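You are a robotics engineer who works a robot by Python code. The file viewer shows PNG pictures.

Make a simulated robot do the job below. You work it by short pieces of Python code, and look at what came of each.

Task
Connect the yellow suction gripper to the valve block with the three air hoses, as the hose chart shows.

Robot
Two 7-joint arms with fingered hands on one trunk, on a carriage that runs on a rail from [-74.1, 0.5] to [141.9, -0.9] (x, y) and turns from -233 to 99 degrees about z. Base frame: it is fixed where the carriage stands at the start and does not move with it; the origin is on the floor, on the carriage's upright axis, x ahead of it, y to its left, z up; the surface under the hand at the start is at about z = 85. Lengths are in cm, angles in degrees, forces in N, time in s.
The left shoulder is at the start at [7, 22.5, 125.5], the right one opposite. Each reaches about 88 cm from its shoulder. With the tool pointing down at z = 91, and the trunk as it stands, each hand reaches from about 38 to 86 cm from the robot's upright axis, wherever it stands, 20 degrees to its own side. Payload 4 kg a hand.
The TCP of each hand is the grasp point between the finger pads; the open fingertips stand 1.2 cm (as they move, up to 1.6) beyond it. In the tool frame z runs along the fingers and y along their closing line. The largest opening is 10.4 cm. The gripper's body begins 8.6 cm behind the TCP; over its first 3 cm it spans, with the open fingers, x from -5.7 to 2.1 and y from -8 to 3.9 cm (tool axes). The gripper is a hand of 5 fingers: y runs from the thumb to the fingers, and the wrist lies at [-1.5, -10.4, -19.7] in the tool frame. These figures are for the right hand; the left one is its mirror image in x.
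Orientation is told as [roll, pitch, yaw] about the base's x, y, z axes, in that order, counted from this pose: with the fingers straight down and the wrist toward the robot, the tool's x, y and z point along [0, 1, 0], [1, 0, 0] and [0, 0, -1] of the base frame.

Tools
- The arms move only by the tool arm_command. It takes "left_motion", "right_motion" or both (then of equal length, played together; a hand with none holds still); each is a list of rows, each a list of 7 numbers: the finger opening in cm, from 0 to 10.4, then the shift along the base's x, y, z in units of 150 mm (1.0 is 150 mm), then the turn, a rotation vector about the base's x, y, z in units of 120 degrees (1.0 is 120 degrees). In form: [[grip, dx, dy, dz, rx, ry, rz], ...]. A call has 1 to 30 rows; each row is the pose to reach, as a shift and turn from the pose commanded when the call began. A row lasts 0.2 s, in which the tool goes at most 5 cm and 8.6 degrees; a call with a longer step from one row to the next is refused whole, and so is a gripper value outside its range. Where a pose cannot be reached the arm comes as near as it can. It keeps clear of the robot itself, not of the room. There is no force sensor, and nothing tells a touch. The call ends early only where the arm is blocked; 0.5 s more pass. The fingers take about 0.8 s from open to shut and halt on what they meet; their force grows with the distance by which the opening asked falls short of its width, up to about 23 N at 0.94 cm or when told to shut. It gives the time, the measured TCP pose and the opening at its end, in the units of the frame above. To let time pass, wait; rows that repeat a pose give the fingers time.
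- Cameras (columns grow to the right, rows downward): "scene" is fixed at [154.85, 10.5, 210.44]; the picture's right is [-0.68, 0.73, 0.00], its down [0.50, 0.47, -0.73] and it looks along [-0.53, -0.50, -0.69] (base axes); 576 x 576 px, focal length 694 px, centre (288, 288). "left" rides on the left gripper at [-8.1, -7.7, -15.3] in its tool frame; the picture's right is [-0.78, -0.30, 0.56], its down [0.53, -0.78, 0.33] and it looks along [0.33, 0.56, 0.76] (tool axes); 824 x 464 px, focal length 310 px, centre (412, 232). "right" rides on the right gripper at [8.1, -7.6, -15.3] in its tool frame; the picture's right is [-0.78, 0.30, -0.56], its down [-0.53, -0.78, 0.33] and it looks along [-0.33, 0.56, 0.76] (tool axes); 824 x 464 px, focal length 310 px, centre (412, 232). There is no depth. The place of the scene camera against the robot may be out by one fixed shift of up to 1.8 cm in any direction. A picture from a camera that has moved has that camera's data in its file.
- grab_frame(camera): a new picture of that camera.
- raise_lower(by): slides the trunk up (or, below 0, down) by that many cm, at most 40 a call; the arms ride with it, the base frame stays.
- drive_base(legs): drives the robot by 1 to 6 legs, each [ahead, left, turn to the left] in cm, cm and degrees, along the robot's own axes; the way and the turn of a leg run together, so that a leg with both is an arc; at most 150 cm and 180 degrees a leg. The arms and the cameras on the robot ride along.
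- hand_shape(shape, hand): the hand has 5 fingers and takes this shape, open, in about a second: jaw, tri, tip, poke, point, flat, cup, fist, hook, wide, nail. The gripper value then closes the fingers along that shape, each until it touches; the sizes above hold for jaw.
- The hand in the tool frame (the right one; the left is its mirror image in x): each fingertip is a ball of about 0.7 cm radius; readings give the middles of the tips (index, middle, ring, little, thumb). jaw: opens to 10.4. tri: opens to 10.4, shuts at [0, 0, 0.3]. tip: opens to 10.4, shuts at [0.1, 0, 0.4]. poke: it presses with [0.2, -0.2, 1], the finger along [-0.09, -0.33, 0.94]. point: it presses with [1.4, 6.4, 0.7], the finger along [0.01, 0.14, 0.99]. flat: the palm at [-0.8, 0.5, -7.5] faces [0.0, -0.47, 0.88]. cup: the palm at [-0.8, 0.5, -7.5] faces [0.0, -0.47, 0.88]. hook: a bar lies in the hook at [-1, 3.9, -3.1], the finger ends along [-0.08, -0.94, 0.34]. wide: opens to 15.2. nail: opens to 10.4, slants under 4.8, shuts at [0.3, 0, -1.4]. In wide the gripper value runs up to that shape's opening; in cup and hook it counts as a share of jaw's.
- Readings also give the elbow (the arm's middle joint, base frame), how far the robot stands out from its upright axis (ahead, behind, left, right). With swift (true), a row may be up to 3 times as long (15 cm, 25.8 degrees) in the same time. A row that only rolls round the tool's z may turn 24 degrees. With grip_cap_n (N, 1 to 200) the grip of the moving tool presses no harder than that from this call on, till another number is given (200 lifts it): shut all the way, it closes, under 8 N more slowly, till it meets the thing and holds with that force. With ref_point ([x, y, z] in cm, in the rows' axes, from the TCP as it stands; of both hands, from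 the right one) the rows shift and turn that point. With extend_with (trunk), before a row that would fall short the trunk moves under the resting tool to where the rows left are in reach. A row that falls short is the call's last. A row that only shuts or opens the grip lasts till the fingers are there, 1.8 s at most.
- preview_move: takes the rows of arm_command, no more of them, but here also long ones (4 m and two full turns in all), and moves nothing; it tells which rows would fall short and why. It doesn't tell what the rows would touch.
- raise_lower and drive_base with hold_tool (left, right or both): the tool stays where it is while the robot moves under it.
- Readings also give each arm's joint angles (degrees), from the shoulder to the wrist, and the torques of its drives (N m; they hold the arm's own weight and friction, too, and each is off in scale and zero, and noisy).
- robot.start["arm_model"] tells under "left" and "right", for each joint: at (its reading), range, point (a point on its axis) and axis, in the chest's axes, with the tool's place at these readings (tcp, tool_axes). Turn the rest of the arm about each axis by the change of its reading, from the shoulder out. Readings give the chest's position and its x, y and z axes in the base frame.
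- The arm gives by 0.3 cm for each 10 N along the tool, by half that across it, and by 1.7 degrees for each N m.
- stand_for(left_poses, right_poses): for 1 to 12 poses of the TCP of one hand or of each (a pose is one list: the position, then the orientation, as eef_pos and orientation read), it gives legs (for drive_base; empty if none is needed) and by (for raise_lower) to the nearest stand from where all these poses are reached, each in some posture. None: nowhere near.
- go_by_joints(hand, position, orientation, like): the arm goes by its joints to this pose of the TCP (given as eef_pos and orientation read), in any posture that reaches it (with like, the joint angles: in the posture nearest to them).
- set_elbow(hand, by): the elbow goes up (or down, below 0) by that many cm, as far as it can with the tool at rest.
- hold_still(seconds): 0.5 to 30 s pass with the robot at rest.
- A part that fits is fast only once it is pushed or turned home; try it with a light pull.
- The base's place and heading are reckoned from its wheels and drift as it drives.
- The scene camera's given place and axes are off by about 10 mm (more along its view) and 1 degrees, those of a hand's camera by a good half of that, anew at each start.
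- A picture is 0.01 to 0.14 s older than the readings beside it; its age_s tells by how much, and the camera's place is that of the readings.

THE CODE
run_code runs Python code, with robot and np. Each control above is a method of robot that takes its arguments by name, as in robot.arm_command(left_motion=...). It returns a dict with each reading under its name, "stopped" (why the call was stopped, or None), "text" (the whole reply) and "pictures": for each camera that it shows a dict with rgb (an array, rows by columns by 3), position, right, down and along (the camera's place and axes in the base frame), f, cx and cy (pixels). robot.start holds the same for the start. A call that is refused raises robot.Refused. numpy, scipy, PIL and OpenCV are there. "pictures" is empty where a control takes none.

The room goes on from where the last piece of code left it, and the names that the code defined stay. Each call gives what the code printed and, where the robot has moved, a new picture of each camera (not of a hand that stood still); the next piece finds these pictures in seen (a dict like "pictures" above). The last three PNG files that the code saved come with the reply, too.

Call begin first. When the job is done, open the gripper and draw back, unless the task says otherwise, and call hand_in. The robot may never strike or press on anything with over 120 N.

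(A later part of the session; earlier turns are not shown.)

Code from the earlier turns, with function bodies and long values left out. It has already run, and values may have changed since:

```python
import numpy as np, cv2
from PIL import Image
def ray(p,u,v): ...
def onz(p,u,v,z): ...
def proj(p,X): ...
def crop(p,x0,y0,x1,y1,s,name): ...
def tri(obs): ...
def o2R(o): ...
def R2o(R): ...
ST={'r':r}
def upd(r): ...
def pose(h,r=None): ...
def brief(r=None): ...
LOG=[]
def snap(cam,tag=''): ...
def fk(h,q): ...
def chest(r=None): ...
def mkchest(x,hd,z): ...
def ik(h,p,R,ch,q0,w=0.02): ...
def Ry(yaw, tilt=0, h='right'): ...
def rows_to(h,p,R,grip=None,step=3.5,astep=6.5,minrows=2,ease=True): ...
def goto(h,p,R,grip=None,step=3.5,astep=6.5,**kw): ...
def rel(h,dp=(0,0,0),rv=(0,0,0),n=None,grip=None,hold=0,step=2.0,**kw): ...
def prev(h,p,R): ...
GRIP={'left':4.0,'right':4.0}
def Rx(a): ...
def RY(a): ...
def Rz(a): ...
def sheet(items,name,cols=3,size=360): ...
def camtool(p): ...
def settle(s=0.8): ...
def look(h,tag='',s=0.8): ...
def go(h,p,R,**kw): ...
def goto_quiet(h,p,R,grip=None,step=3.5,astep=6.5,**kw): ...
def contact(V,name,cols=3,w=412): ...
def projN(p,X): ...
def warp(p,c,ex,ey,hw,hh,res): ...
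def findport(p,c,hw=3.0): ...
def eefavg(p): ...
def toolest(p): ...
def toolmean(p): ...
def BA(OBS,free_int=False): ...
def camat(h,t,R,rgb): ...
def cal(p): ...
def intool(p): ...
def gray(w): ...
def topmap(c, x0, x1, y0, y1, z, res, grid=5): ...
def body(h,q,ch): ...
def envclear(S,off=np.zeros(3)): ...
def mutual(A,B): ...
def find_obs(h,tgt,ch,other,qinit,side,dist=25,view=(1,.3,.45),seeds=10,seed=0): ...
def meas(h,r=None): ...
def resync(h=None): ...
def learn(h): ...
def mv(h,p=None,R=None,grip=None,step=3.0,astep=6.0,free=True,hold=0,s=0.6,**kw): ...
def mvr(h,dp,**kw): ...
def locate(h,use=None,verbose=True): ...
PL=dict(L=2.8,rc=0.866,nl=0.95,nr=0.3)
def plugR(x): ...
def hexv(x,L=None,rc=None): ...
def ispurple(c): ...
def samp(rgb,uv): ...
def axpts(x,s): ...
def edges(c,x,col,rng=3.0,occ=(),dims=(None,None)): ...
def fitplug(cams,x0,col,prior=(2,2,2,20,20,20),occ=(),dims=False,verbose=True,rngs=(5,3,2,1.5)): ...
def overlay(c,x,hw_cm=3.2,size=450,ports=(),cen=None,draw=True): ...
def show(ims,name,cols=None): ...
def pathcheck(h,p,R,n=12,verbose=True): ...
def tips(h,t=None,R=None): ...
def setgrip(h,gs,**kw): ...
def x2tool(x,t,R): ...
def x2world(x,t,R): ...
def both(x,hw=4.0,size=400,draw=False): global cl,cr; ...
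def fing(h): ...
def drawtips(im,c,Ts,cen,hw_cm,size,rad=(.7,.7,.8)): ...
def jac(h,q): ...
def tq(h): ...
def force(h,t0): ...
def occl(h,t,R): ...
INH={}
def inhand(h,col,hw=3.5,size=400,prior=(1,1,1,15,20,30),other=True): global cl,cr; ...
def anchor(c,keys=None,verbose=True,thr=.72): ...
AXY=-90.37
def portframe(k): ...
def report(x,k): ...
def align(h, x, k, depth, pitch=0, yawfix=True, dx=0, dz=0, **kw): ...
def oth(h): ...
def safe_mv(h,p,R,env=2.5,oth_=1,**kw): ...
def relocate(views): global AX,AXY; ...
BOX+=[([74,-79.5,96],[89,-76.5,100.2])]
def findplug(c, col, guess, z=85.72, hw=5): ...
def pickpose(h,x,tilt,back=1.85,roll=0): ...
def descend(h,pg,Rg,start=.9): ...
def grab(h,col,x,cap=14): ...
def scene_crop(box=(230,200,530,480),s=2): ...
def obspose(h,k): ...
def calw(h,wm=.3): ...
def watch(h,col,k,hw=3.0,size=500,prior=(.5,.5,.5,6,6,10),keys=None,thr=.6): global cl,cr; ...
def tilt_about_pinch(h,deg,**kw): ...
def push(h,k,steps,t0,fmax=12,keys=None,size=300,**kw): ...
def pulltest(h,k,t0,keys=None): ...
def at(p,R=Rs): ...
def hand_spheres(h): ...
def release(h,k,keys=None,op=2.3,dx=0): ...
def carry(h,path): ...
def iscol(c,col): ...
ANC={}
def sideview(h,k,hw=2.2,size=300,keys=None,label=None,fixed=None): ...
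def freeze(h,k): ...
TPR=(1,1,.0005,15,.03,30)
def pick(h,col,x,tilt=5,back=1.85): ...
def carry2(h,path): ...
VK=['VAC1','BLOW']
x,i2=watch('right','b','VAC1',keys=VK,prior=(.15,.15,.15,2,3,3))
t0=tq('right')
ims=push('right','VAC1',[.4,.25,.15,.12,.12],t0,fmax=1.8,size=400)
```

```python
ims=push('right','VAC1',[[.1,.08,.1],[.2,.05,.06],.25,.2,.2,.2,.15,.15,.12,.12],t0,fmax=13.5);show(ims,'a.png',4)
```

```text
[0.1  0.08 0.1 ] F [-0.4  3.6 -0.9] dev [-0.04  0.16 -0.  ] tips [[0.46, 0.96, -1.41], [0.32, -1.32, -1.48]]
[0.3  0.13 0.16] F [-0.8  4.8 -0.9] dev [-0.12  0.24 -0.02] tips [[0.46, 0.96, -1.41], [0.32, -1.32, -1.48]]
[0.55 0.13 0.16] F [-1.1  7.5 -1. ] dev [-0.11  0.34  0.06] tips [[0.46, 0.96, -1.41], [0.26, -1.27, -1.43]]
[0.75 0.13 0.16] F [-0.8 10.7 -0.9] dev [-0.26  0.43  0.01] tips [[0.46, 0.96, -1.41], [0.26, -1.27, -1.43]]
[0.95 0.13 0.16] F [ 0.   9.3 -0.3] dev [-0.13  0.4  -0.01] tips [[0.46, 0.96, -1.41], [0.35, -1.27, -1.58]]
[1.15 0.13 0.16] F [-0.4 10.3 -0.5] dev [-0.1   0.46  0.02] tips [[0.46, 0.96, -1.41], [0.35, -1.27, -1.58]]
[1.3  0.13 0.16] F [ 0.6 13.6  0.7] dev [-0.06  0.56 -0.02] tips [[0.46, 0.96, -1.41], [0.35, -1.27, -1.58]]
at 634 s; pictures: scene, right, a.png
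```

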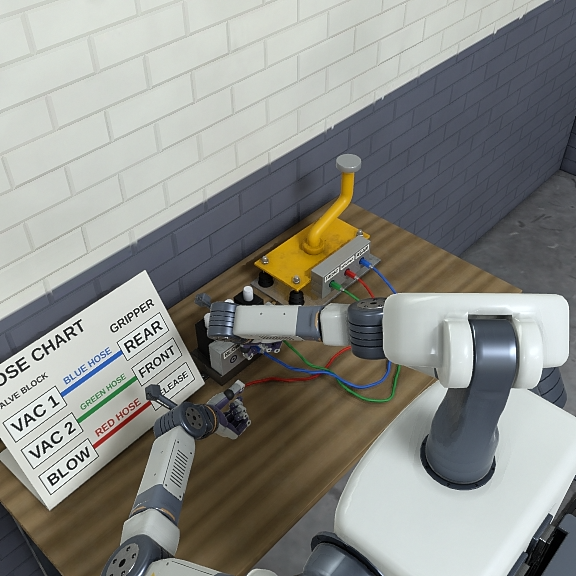

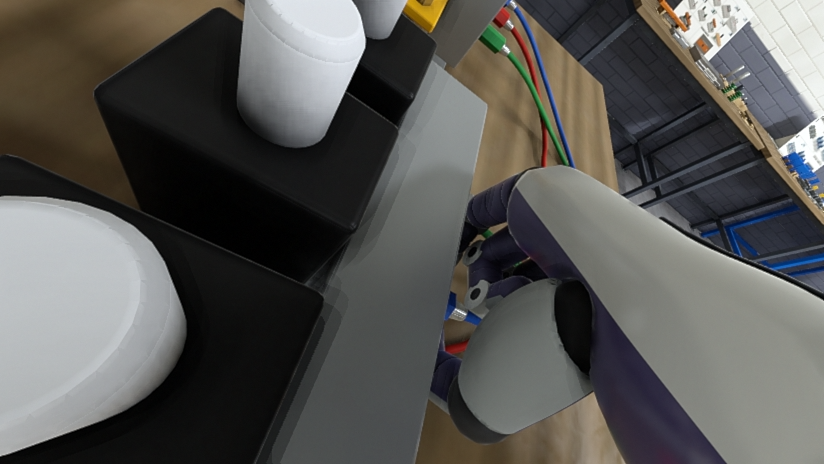

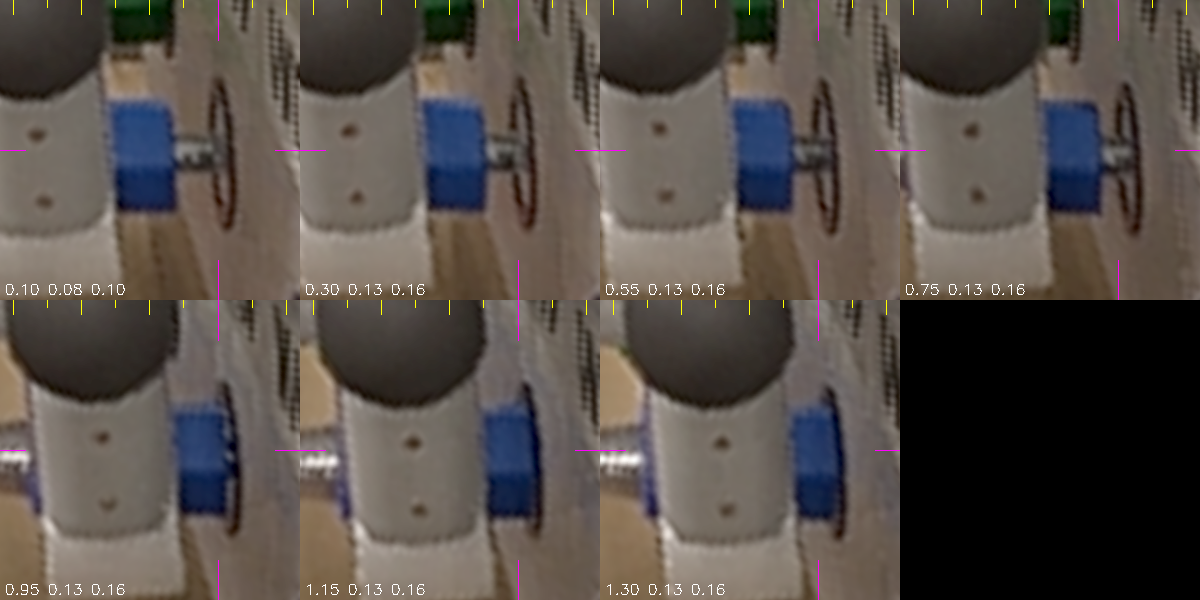

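```python
ims=push('right','VAC1',[.1],t0,fmax=20)
ims+=pulltest('right','VAC1',t0);ims+=release('right','VAC1',dx=.1);show(ims,'a.png');ANC.clear()
mvr('right',[0,6,5])
mvr('left',[26,4,6])
safe_mv('right',[96,-58,98],Ry(-90))
cr=calw('right');cl=calw('left');x0=findplug(cr,'r',[102,-67.5,0],hw=3.5);print(x0)
xr=fitplug([cr],x0,'r',prior=TPR)
Image.fromarray(topmap(cr,88,112,-78,-58,85.1,.025,2)).save('b.png')
```

```text
[0.1 0.  0. ] F [ 0.  14.9 -0.7] dev [-0.02  0.61  0.02] tips [[0.46, 0.96, -1.41], [0.35, -1.27, -1.58]]
[-0.45  0.    0.  ] F [ 0.3  9.  -1.2] dev [-0.1   0.3   0.06] tips [[0.46, 0.96, -1.41], [0.35, -1.27, -1.58]]
[-0.3  0.   0. ] F [ 0.2  3.7 -0.8] dev [0.02 0.02 0.02] tips [[0.48, 0.91, -1.42], [0.36, -1.33, -1.51]]
[-0.2  0.   0. ] F [ 0.2 -1.2  0. ] dev [-0.05 -0.1  -0.02] tips [[0.48, 0.91, -1.42], [0.5, -1.31, -1.49]]
[-0.15  0.    0.  ] F [ 0.1 -2.6  0.1] dev [ 0.11 -0.21  0.05] tips [[0.48, 0.91, -1.42], [0.5, -1.31, -1.49]]
[-0.12  0.    0.  ] F [ 0.4 -5.2  0.5] dev [ 0.12 -0.27  0.03] tips [[0.42, 0.9, -1.33], [0.52, -1.26, -1.49]]
gap 2.41 [[0.25, 1.95, -1.45], [-0.84, -0.3, -4.77], [0.19, -1.91, -1.48]]
right ikerr 0.0 margin 16.0 env 7.5 other 17.1 q [ 52.  42. -73. 104.  28. -71.  66.]
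[104.   -67.62  85.72 -11.31   0.    20.  ]
plug F [104.01 -67.54  85.72] ypr [-8.   0.  28.4] dims [2.8 0.8] n [72] rms px 0.44
at 657 s; pictures: scene, right, left, a.png, b.png
```

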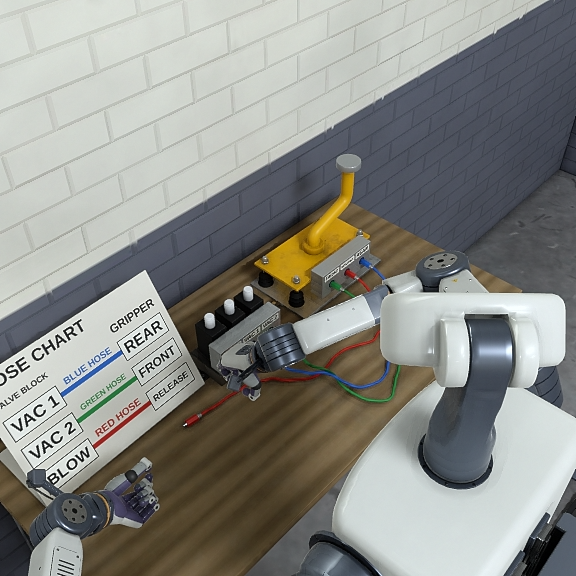

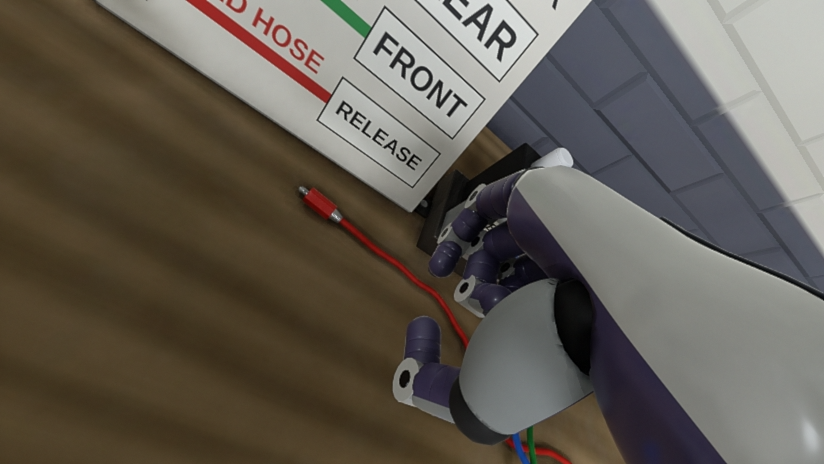

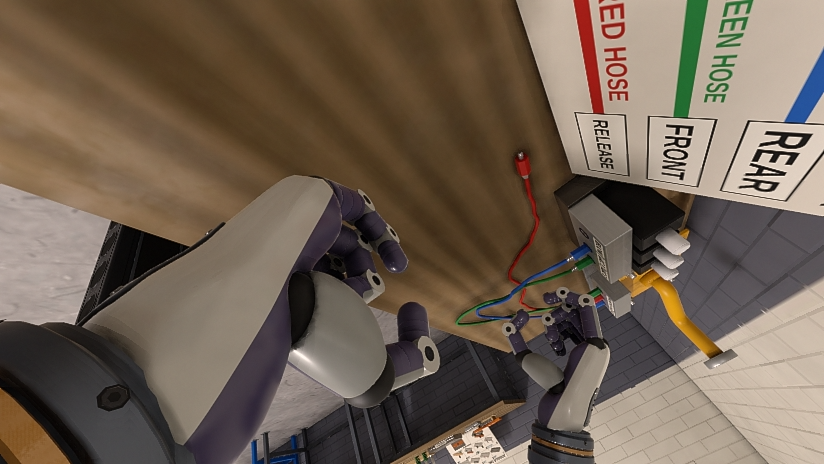

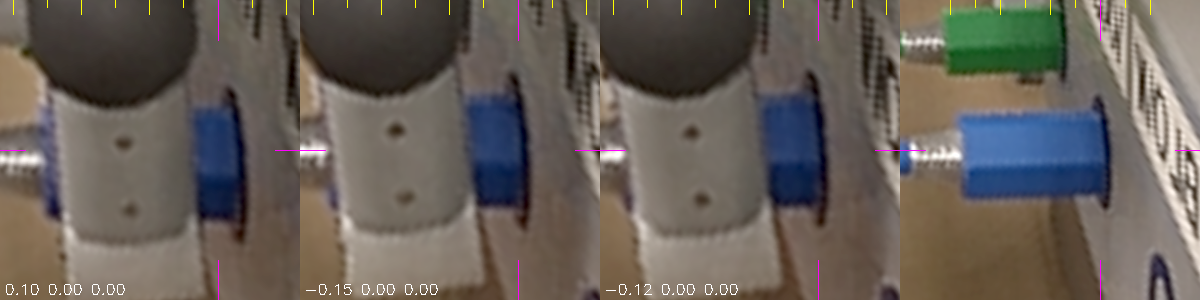

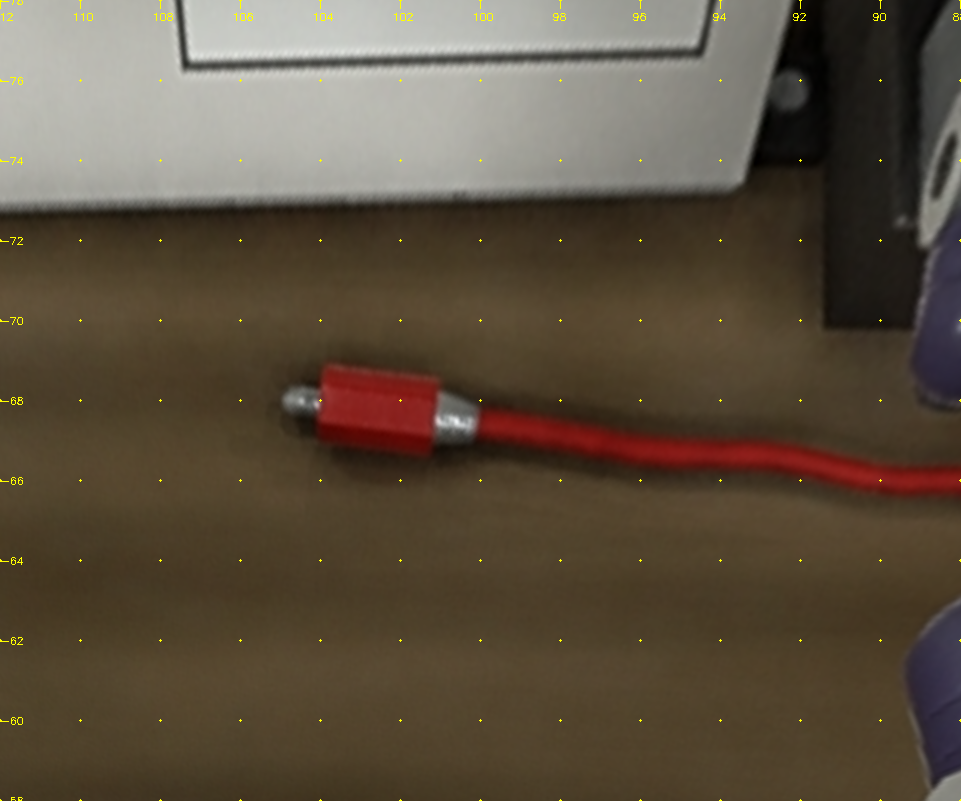

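```python
for a_,b_ in [((411,211),(574,174)),((413,187),(588,171)),((451,138),(650,181)),((500,80),(721,192))]: print(tri([(cr,a_),(cl,b_)]))
mv('right',[100,-54,100],Ry(-90))
upd(robot.hand_shape(shape='point',hand='right'));settle(.6);print(ST['r']['right_finger_gap'],ST['r']['right_fingertips'])
GRIP['right']=10.4
```

```text
(array([ 93.76, -72.99,  86.04]), [array([ 1.2, -1.1]), array([-1.4, -0. ])])
(array([ 95.41, -74.05,  88.  ]), [array([ 0.1, -0.1]), array([-0.1, -0. ])])
(array([ 95.66, -77.34,  93.83]), [array([ 2.1, -2.1]), array([-2.9, -0.5])])
(array([ 95.61, -80.7 ,  99.36]), [array([ 0.5, -0.5]), array([-0.7, -0.2])])
0.01 [[1.39, 6.32, 0.01], [-1.0, -0.69, -5.79], [-2.41, -0.94, -6.22], [-3.67, -0.96, -6.71], [1.82, 3.12, -2.73]]
at 661 s; pictures: scene, right
```

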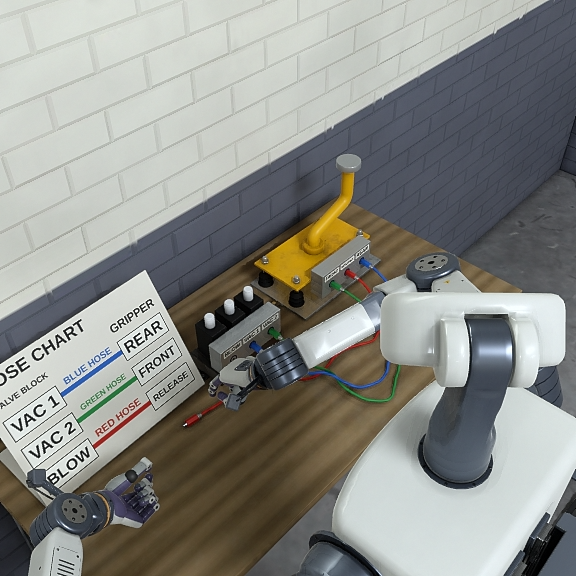

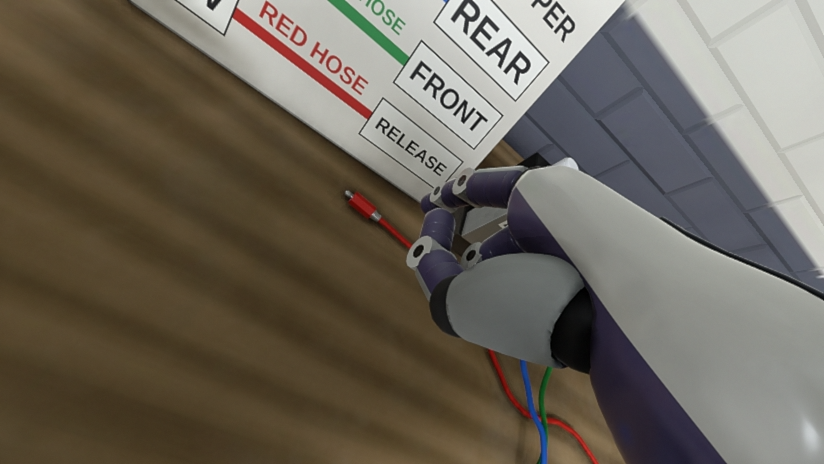

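```python
del BOX[7:11]
BOX+=[([93,-100,85],[128,-72.8-.58*(z-2-86 if z>88 else 0),z]) for z in range(88,116,2)]
Rp=Ry(-90);tip=np.array([1.39,6.35,0.01]);atp=lambda p:np.array(p)-Rp@tip
mv('right',atp([101.3,-70,92]),Rp,step=2)
t0=tq('right');mv('right',atp([101.3,-70,87]),Rp,step=1);print(force('right',t0))
ims=both(xr,6,400)
mv('right',atp([101.3,-70,85.95]),Rp,step=.4,free=False);print(force('right',t0))
mv('right',atp([100.6,-60.5,85.95]),Rp,step=.7,free=False);print(force('right',t0))
ims+=both(xr+[0,7,0,0,0,0],6,400);show(ims,'a.png',2)
mvr('right',[0,-.8,0],step=.5,free=False);mvr('right',[0,0,11],step=1.5)
```

```text
[-0.04 -0.4   0.1 ]
[-0.25 -0.09  0.99]
[ 0.67 -2.01 -1.53]
at 675 s; pictures: scene, right, a.png
```

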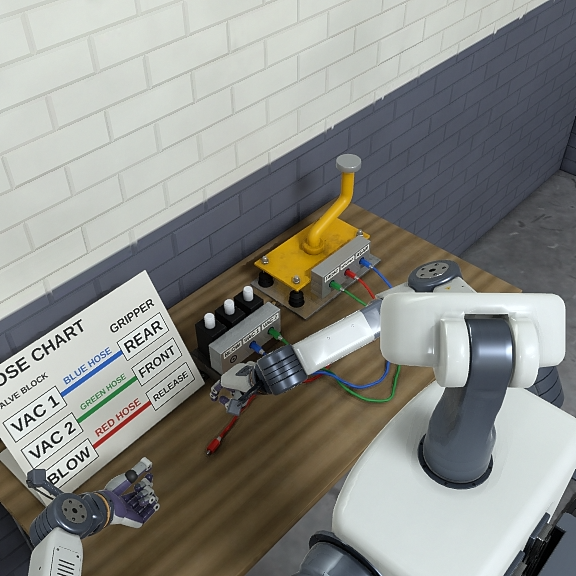

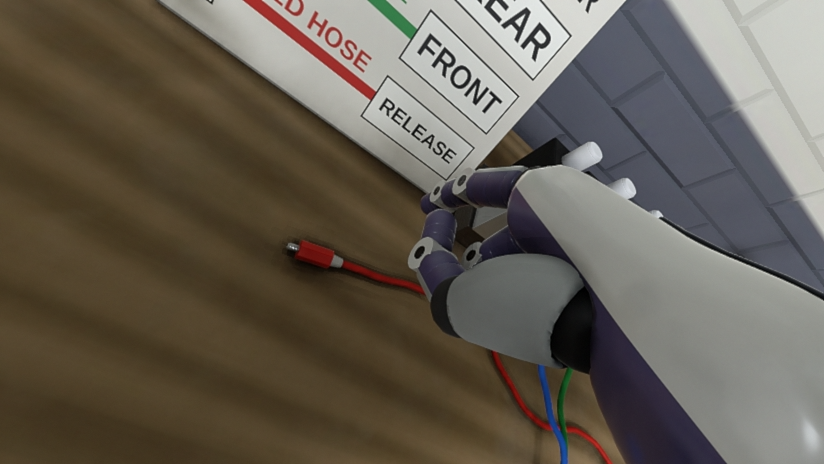

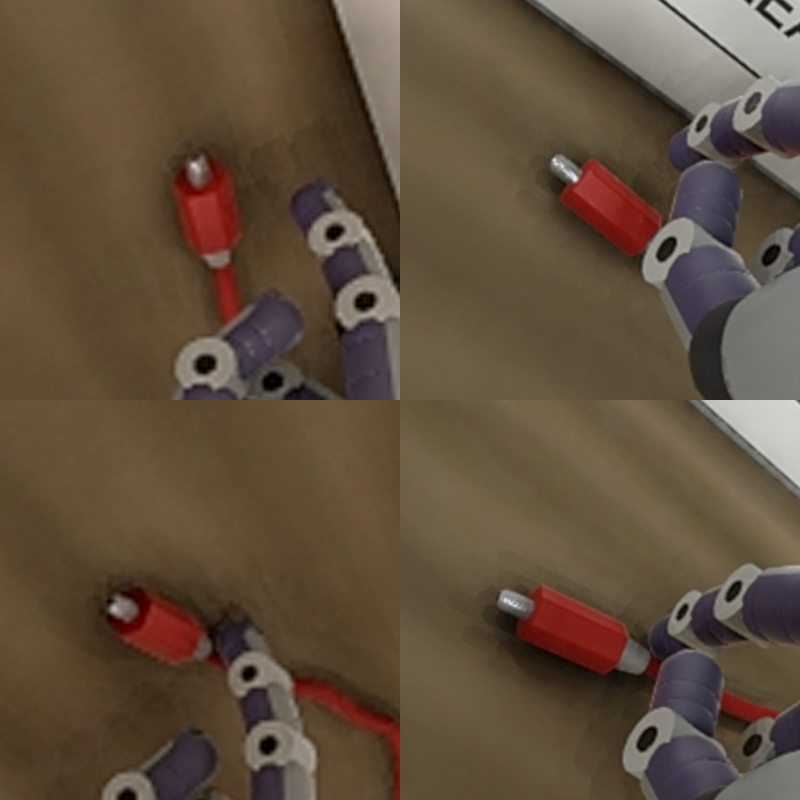

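```python
upd(robot.hand_shape(shape='nail',hand='right'));GRIP['right']=10.4;setgrip('right',[6,4,2.7,2.7],grip_cap_n=200)
cr=calw('right');cl=calw('left');x0=findplug(cr,'r',[103,-58.5,15],hw=5);print(x0)
xr=fitplug([cr,cl],x0,'r',prior=TPR)
ims=pick('right','r',xr,back=1.9);show(ims,'a.png')
```

```text
gap 2.69 [[0.23, 2.17, -1.45], [-0.92, -0.39, -4.74], [0.14, -2.16, -1.48]]
[105.17 -58.76  85.72  16.24   0.    20.  ]
plug F [105.3  -58.83  85.72] ypr [12.4  0.  34.5] dims [2.8 0.8] n [79, 40] rms px 0.6
right ikerr 0.0 margin 37.0 env 2.9 other 11.4 q [ 37.  27. -61.  85.  23. -54.  46.]
plug F [105.32 -58.8   85.72] ypr [12.1  0.  36.8] dims [2.8 0.8] n [108] rms px 0.56
   base [array([-0. ,  0.2,  0.3]), array([-0.1,  0.3,  0.3]), array([0., 0., 0.])]
   0.1 F [ 0.  -0.1 -0.2] tips z [85.85 85.86]
   -0.03 F [-0.3  0.1  0.7] tips z [85.78 85.79]
   -0.15 F [-0.6 -0.8  2.6] tips z [85.83 85.86]
gap 1.1 [[0.38, 1.2, -1.41], [-0.91, -0.41, -5.48], [0.23, -1.4, -1.5]]
gap 1.02 [[0.38, 1.2, -1.41], [-0.95, -0.36, -5.73], [0.23, -1.4, -1.5]] dev [ 0.07 -0.14  0.15]
gap 0.88 [[0.51, 0.88, -1.31], [-0.91, -0.21, -5.87], [0.23, -1.4, -1.5]]
plug F [ 2.14 -0.34 -1.4 ] ypr [  -4.5   -0.  -163.2] dims [2.8 0.8] n [68] rms px 0.15
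at 695 s; pictures: scene, right, a.png
```

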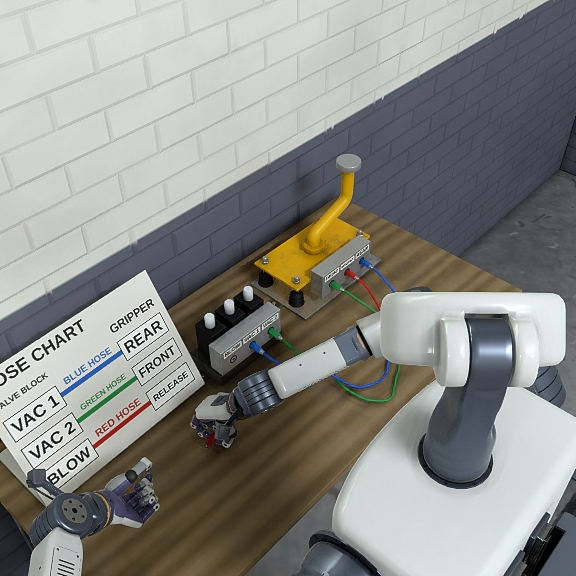

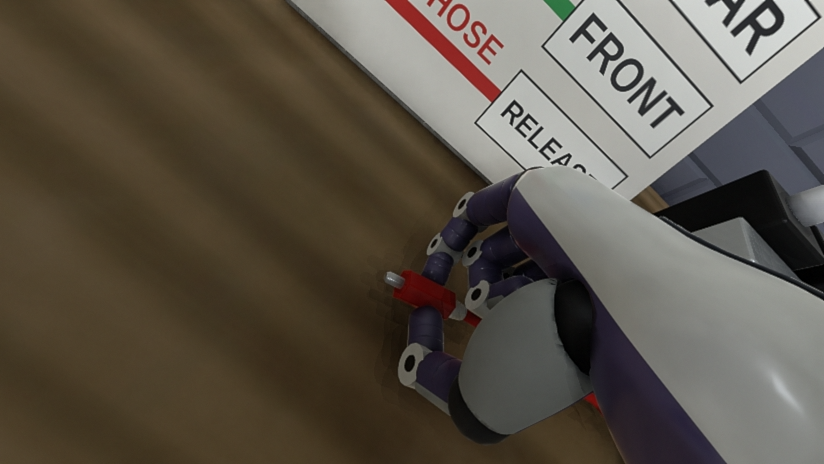

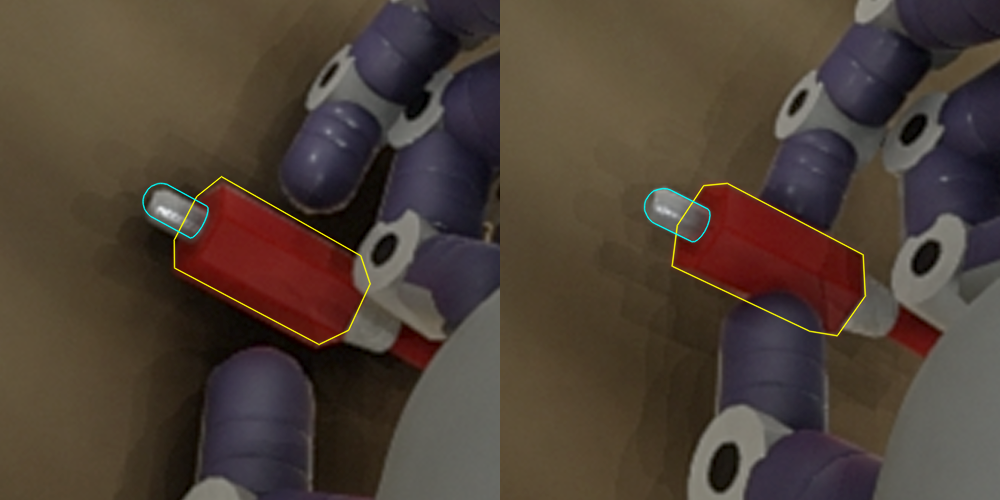

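```python
ims=carry2('right',[([100,-51,87.5],Ry(-95,5)),([95,-52,88.5],Ry(-135,5)),([90,-56,89.5],Ry(-168,4)),([87.5,-61.5,89.8],Ry(-183,3))]);show([i[:,640:] for i in ims],'a.png',2)
```

```text
right ikerr 0.0 margin 40.0 env 2.3 other 11.7 q [ 21.  31. -53. 104.   4. -69.  66.]
gap 0.84 [[0.3, 1.01, -1.51], [-0.91, -0.21, -5.87], [0.23, -1.4, -1.5]] dev [ 0.06 -0.18  0.19]
right ikerr 0.0 margin 26.0 env 3.3 other 13.0 q [  8.   9. -28. 100. -22. -89.  73.]
gap 0.84 [[0.3, 1.01, -1.51], [-0.91, -0.21, -5.87], [0.23, -1.4, -1.5]] dev [ 0.07 -0.02  0.13]
right ikerr 0.0 margin 15.0 env 4.3 other 13.6 q [  18.   -2.  -15.   84.  -35. -100.   88.]
gap 0.83 [[0.3, 1.01, -1.51], [-0.91, -0.21, -5.87], [0.27, -1.29, -1.6]] dev [0.06 0.04 0.01]
right ikerr 0.0 margin 14.0 env 5.2 other 16.4 q [ 62.  22. -89.  63.  45. -97. 142.]
gap 0.83 [[0.3, 1.01, -1.51], [-0.91, -0.21, -5.87], [0.27, -1.29, -1.6]] dev [ 0.1  -0.05 -0.04]
at 706 s; pictures: scene, right, a.png
```

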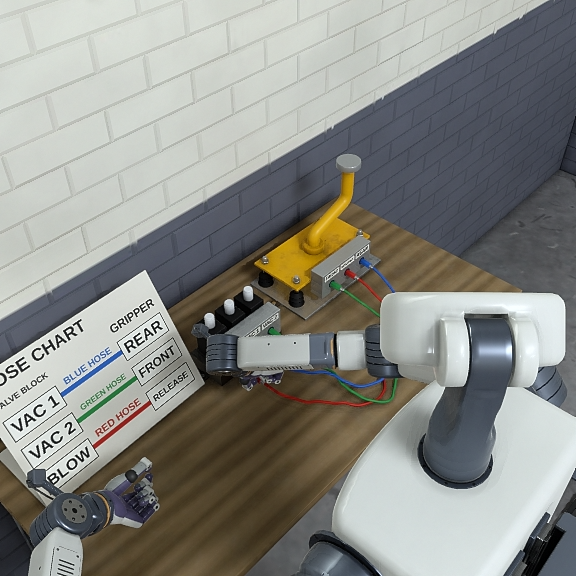

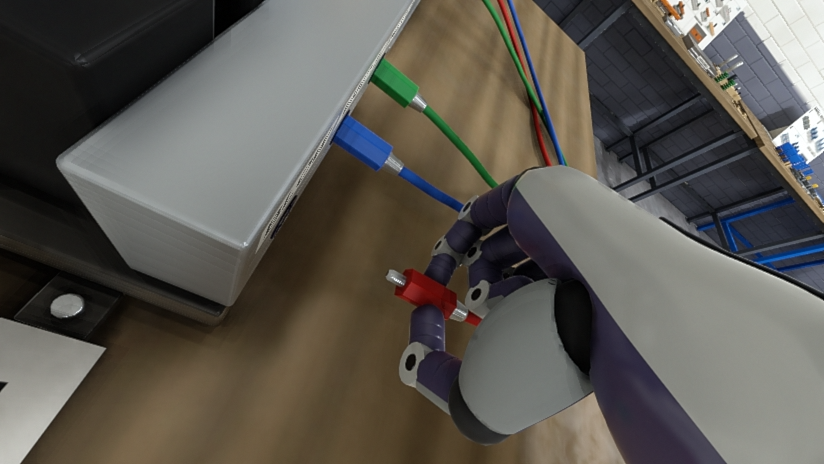

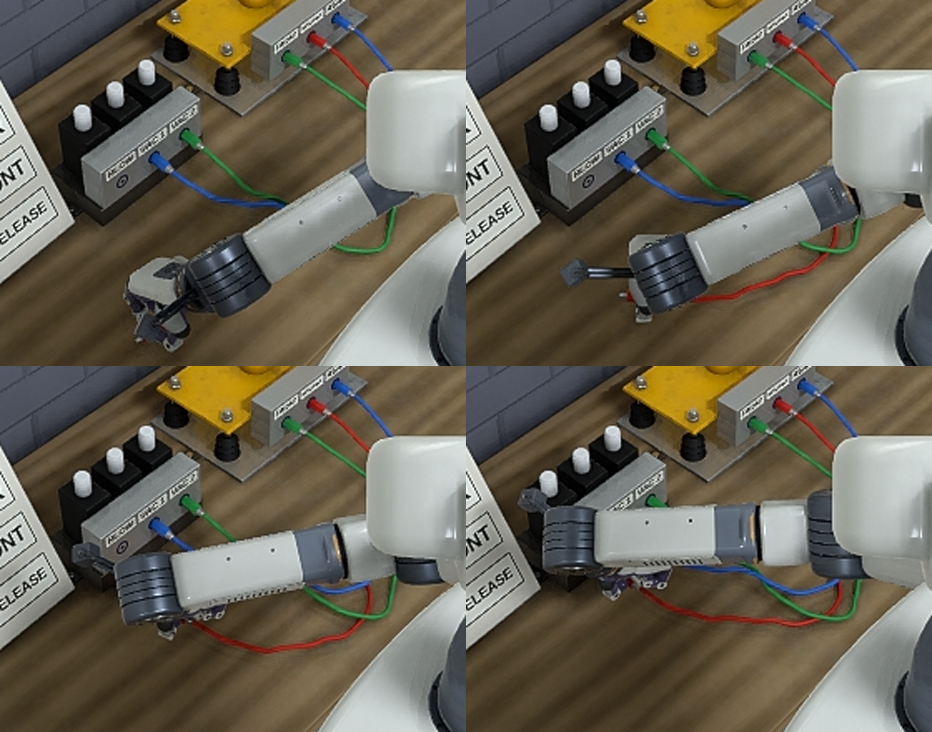

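```python
po,Ro=obspose('left','BLOW');safe_mv('left',po+[1,1.5,0],Ro)
setgrip('right',[0,0],grip_cap_n=21)
x,ims=watch('right','r','BLOW',keys=['BLOW'],prior=(.5,.5,.5,8,12,10))
align('right',x,'BLOW',-2.2,pitch=None,yawfix=False,step=.6)
x,i2=watch('right','r','BLOW',keys=['BLOW']);show(ims+i2,'a.png',2);brief()
```

```text
left ikerr 0.0 margin 36.0 env 4.9 other 3.3 q [ 41.  13. -58.  68.  82. -50. 115.]
gap 0.73 [[0.41, 0.9, -1.37], [-0.91, -0.21, -5.87], [0.2, -1.31, -1.6]]
  anchor left ['BLOW'] [ 0.05 -0.02 -0.12  0.   -0.04  0.01] res 0.1
plug F [ 87.68 -63.49  91.17] ypr [-88.   -3.3  16.4] dims [2.8 0.8] n [25, 66] rms px 0.18
  in tool [   2.04   -0.26   -1.28   -5.02    0.25 -163.36]
  tip (depth,dx,dz) [-5.15  0.22 -0.18] face [-6.12  0.18 -0.24] yaw err 2.4 pitch -3.3
  move [-0.24 -2.95  0.18] to [ 87.28 -64.45  89.98] [  3.   0. 177.]
plug F [ 87.56 -66.52  91.62] ypr [-85.8  -6.5  14.6] dims [2.8 0.8] n [25, 65] rms px 0.21
  in tool [   2.11   -0.41   -1.55   -7.17    3.41 -165.  ]
  tip (depth,dx,dz) [-2.12  0.15  0.32] face [-3.08  0.08  0.21] yaw err 4.6 pitch -6.5
left [100.75, -58.29, 95.78] [-71.3, 83.3, -68.1] gap 2.02 q [48.9, 16.8, -72.4, 68.2, 93.6, -41.1, 115.2]
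right [87.24, -64.51, 89.87] [3.2, 0.0, 177.0] gap 0.73 q [53.0, 15.1, -62.5, 52.8, 21.1, -100.5, 127.2]
stopped None t 712.4 base [110.96, -1.15, -89.0] chest [110.85, -0.79, 135.49]
at 712 s; pictures: scene, right, left, a.png
```

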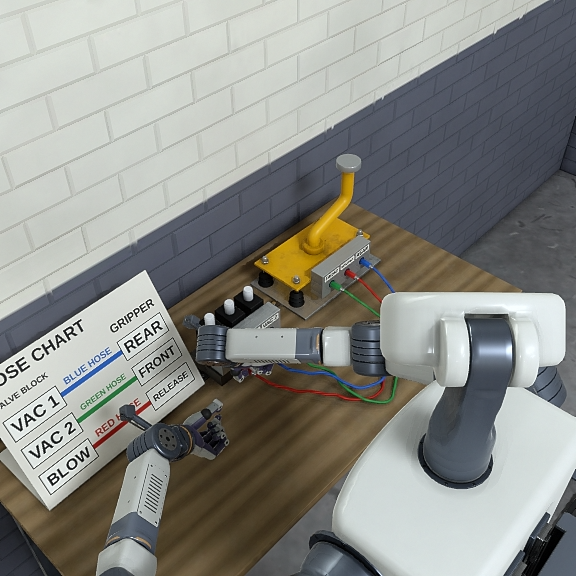

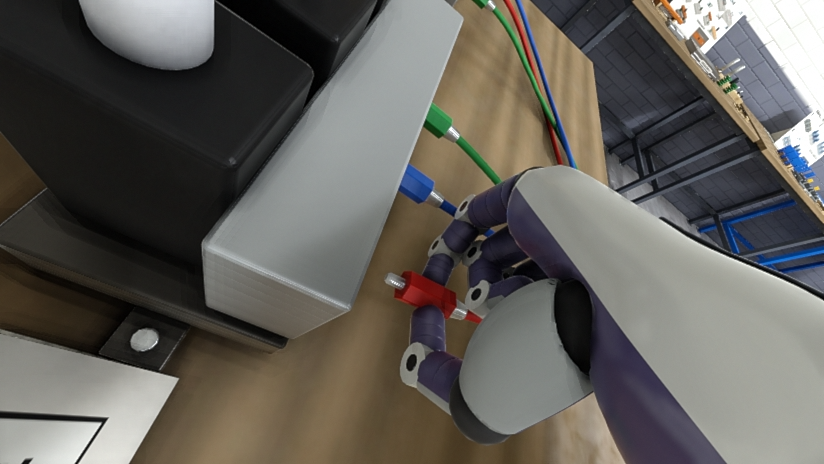

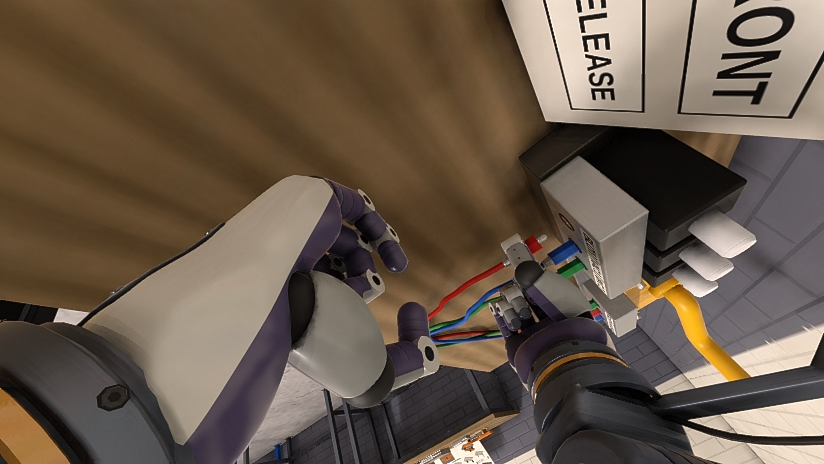

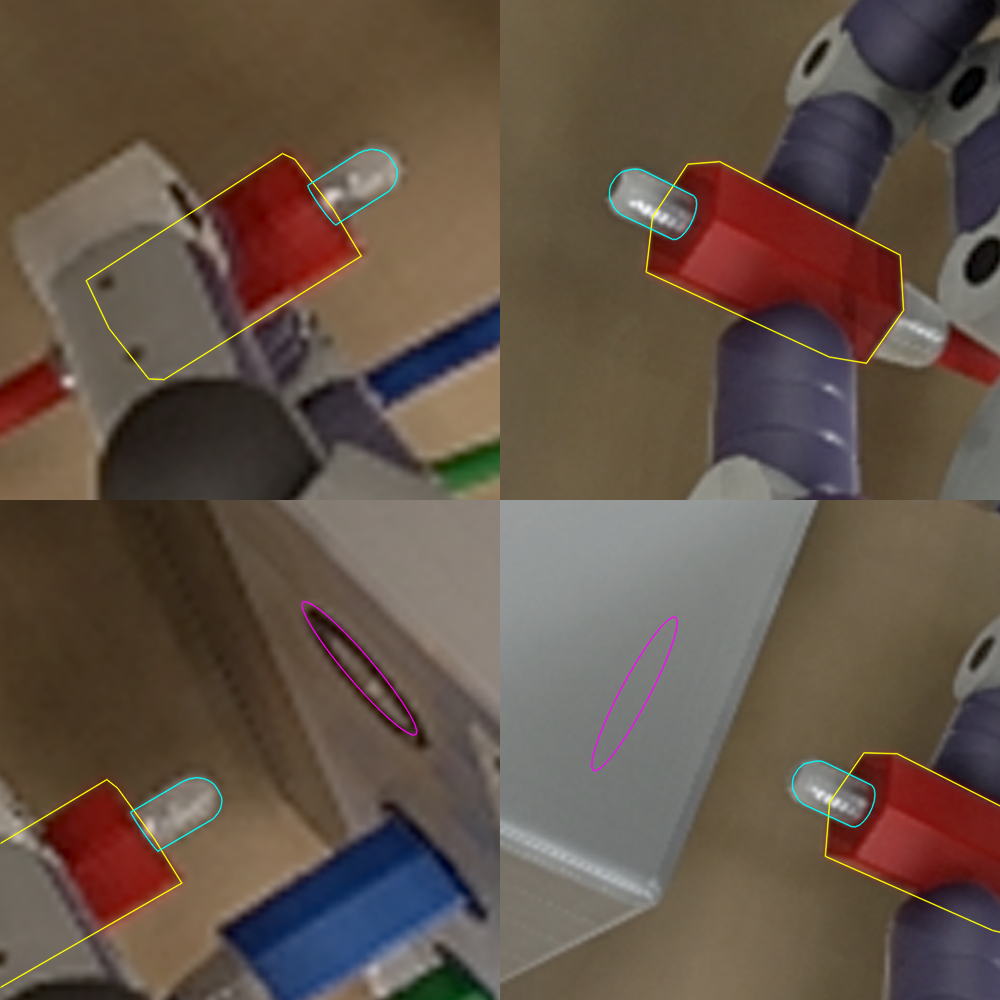

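```python
x,ims=watch('right','r','BLOW',keys=['BLOW'],thr=.45)
align('right',x,'BLOW',-.55,pitch=None,yawfix=False,step=.6)
x,i2=watch('right','r','BLOW',keys=['BLOW'],thr=.45,prior=(.15,.15,.15,2,3,3));freeze('right','BLOW')
show(i2+[sideview('right','BLOW',size=500)[0]],'a.png',3)
```

```text
anchor left ['BLOW'] [ 0.05 -0.01 -0.12  0.   -0.04  0.01] res 0.1
plug F [ 87.46 -66.45  91.41] ypr [-86.7  -4.4  16. ] dims [2.8 0.8] n [24, 66] rms px 0.37
  in tool [   2.04   -0.31   -1.34   -6.28    1.29 -163.69]
  tip (depth,dx,dz) [-2.18  0.04  0.08] face [-3.15 -0.02  0.01] yaw err 3.7 pitch -4.4
  move [-0.05 -1.63 -0.08] to [ 87.22 -66.1   89.89] [  3.   0. 177.]
  anchor left ['BLOW'] [ 0.04 -0.01 -0.1   0.   -0.03  0.01] res 0.1
plug F [ 87.27 -68.24  91.22] ypr [-91.5  -1.7  12.3] dims [2.8 0.8] n [20, 16] rms px 0.24
  in tool [   2.18   -0.16   -1.25   -1.45   -1.39 -167.63]
  tip (depth,dx,dz) [-0.39 -0.22 -0.16] face [-1.36 -0.2  -0.19] yaw err -1.2 pitch -1.7
at 714 s; pictures: scene, right, a.png
```

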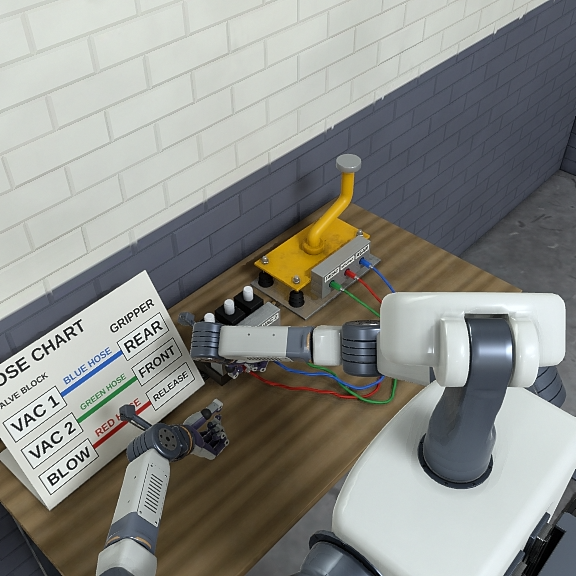

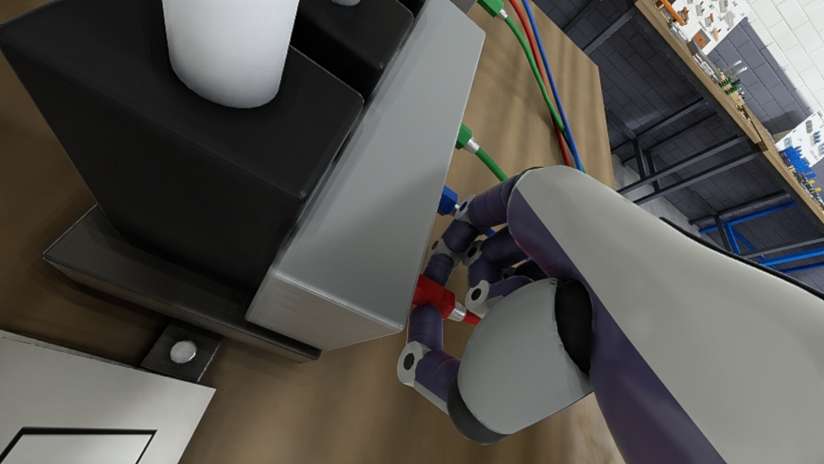

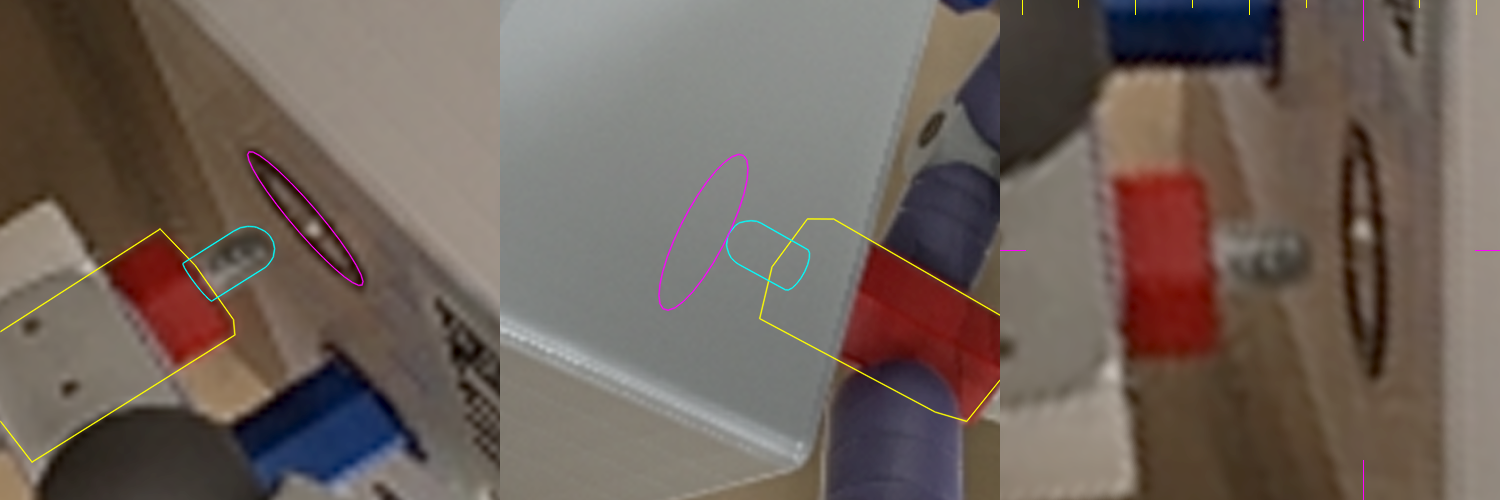

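```python
idx=[i for i,p in enumerate(LOG) if p['cam']=='right'][-2:]
xprev=np.array([2.04,-0.31,-1.34,-6.28,1.29,-163.69])
show([overlay(intool(LOG[i]),xx,3,500,cen=[.6,-.2,-1.35]) for xx in (xprev,INH['right']) for i in idx],'a.png',2);fing('right')
```

```text
gap 0.72 [[0.41, 0.9, -1.37], [-0.91, -0.21, -5.87], [0.27, -1.29, -1.49]] dev [ 0.01 -0.09 -0.08]
at 714 s; pictures: a.png
```

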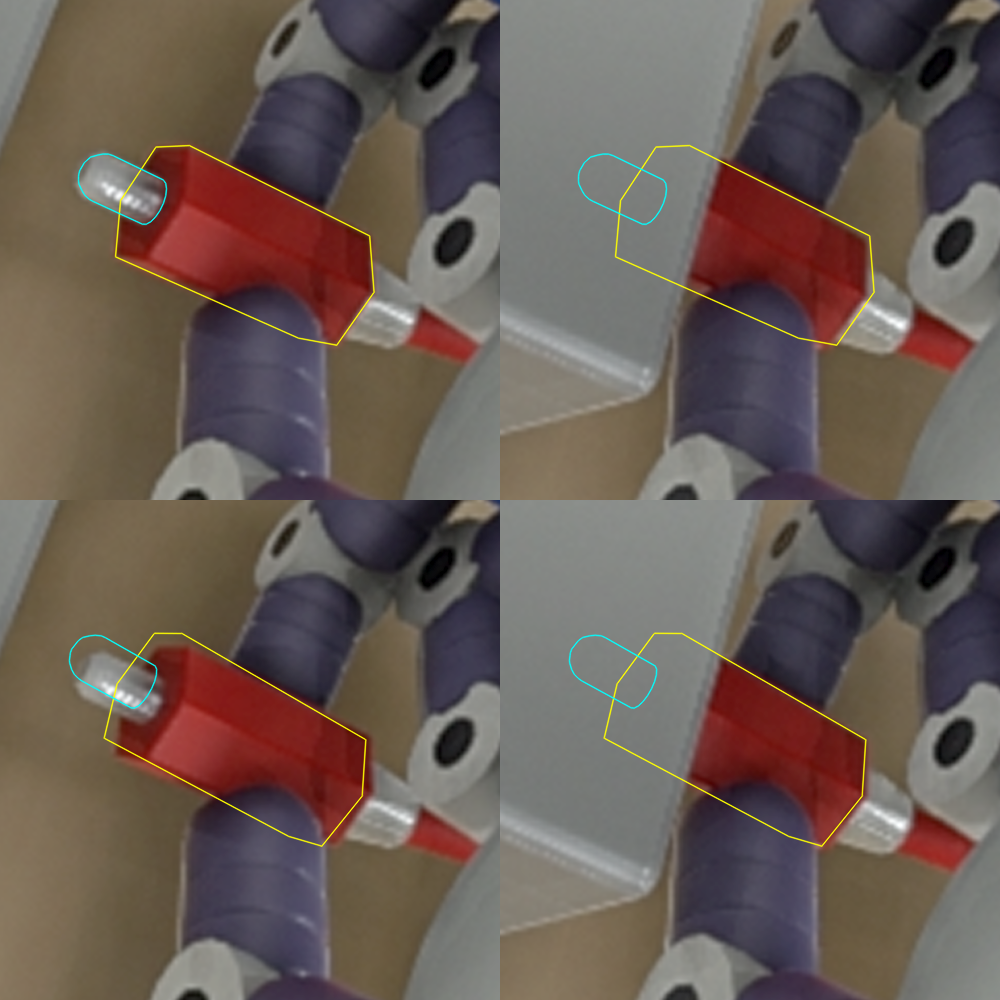

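```python
mvr('right',Rz(AXY)@[0,.19,.13],step=.6)
x,i2=watch('right','r','BLOW',keys=['BLOW'],thr=.45,prior=(.15,.15,.15,2,3,3));freeze('right','BLOW')
P_,Q=portframe('BLOW');e=Q.T@(axpts(x,[PL['nl']])[0]-P_)
ims=[sideview('right','BLOW',size=400)[0]]
if np.hypot(e[1],e[2])<.13:
    t0=tq('right');ims+=push('right','BLOW',[.35,.2,.15,.12,.12],t0,fmax=1.8,size=400)
show(ims,'a.png',3)
```

```text
anchor left ['BLOW'] [ 0.05 -0.01 -0.13  0.   -0.04  0.01] res 0.1
plug F [ 87.42 -68.24  91.29] ypr [-92.3  -1.7  12.2] dims [2.8 0.8] n [19, 18] rms px 0.18
  in tool [   2.18   -0.14   -1.24   -0.74   -1.41 -167.79]
  tip (depth,dx,dz) [-0.39 -0.07 -0.08] face [-1.36 -0.04 -0.11] yaw err -1.9 pitch -1.7
[0.35 0.   0.  ] F [ 0.4 -0.1  0.3] dev [-0.03  0.01 -0.01] tips [[0.41, 0.9, -1.37], [0.39, -1.29, -1.47]]
[0.55 0.   0.  ] F [-0.3  1.2 -0.6] dev [-0.02 -0.03  0.03] tips [[0.41, 0.9, -1.37], [0.4, -1.31, -1.57]]
[0.7 0.  0. ] F [-0.2  2.5 -0.6] dev [-0.07  0.04  0.06] tips [[0.41, 0.9, -1.37], [0.34, -1.31, -1.64]]
at 719 s; pictures: scene, right, a.png
```

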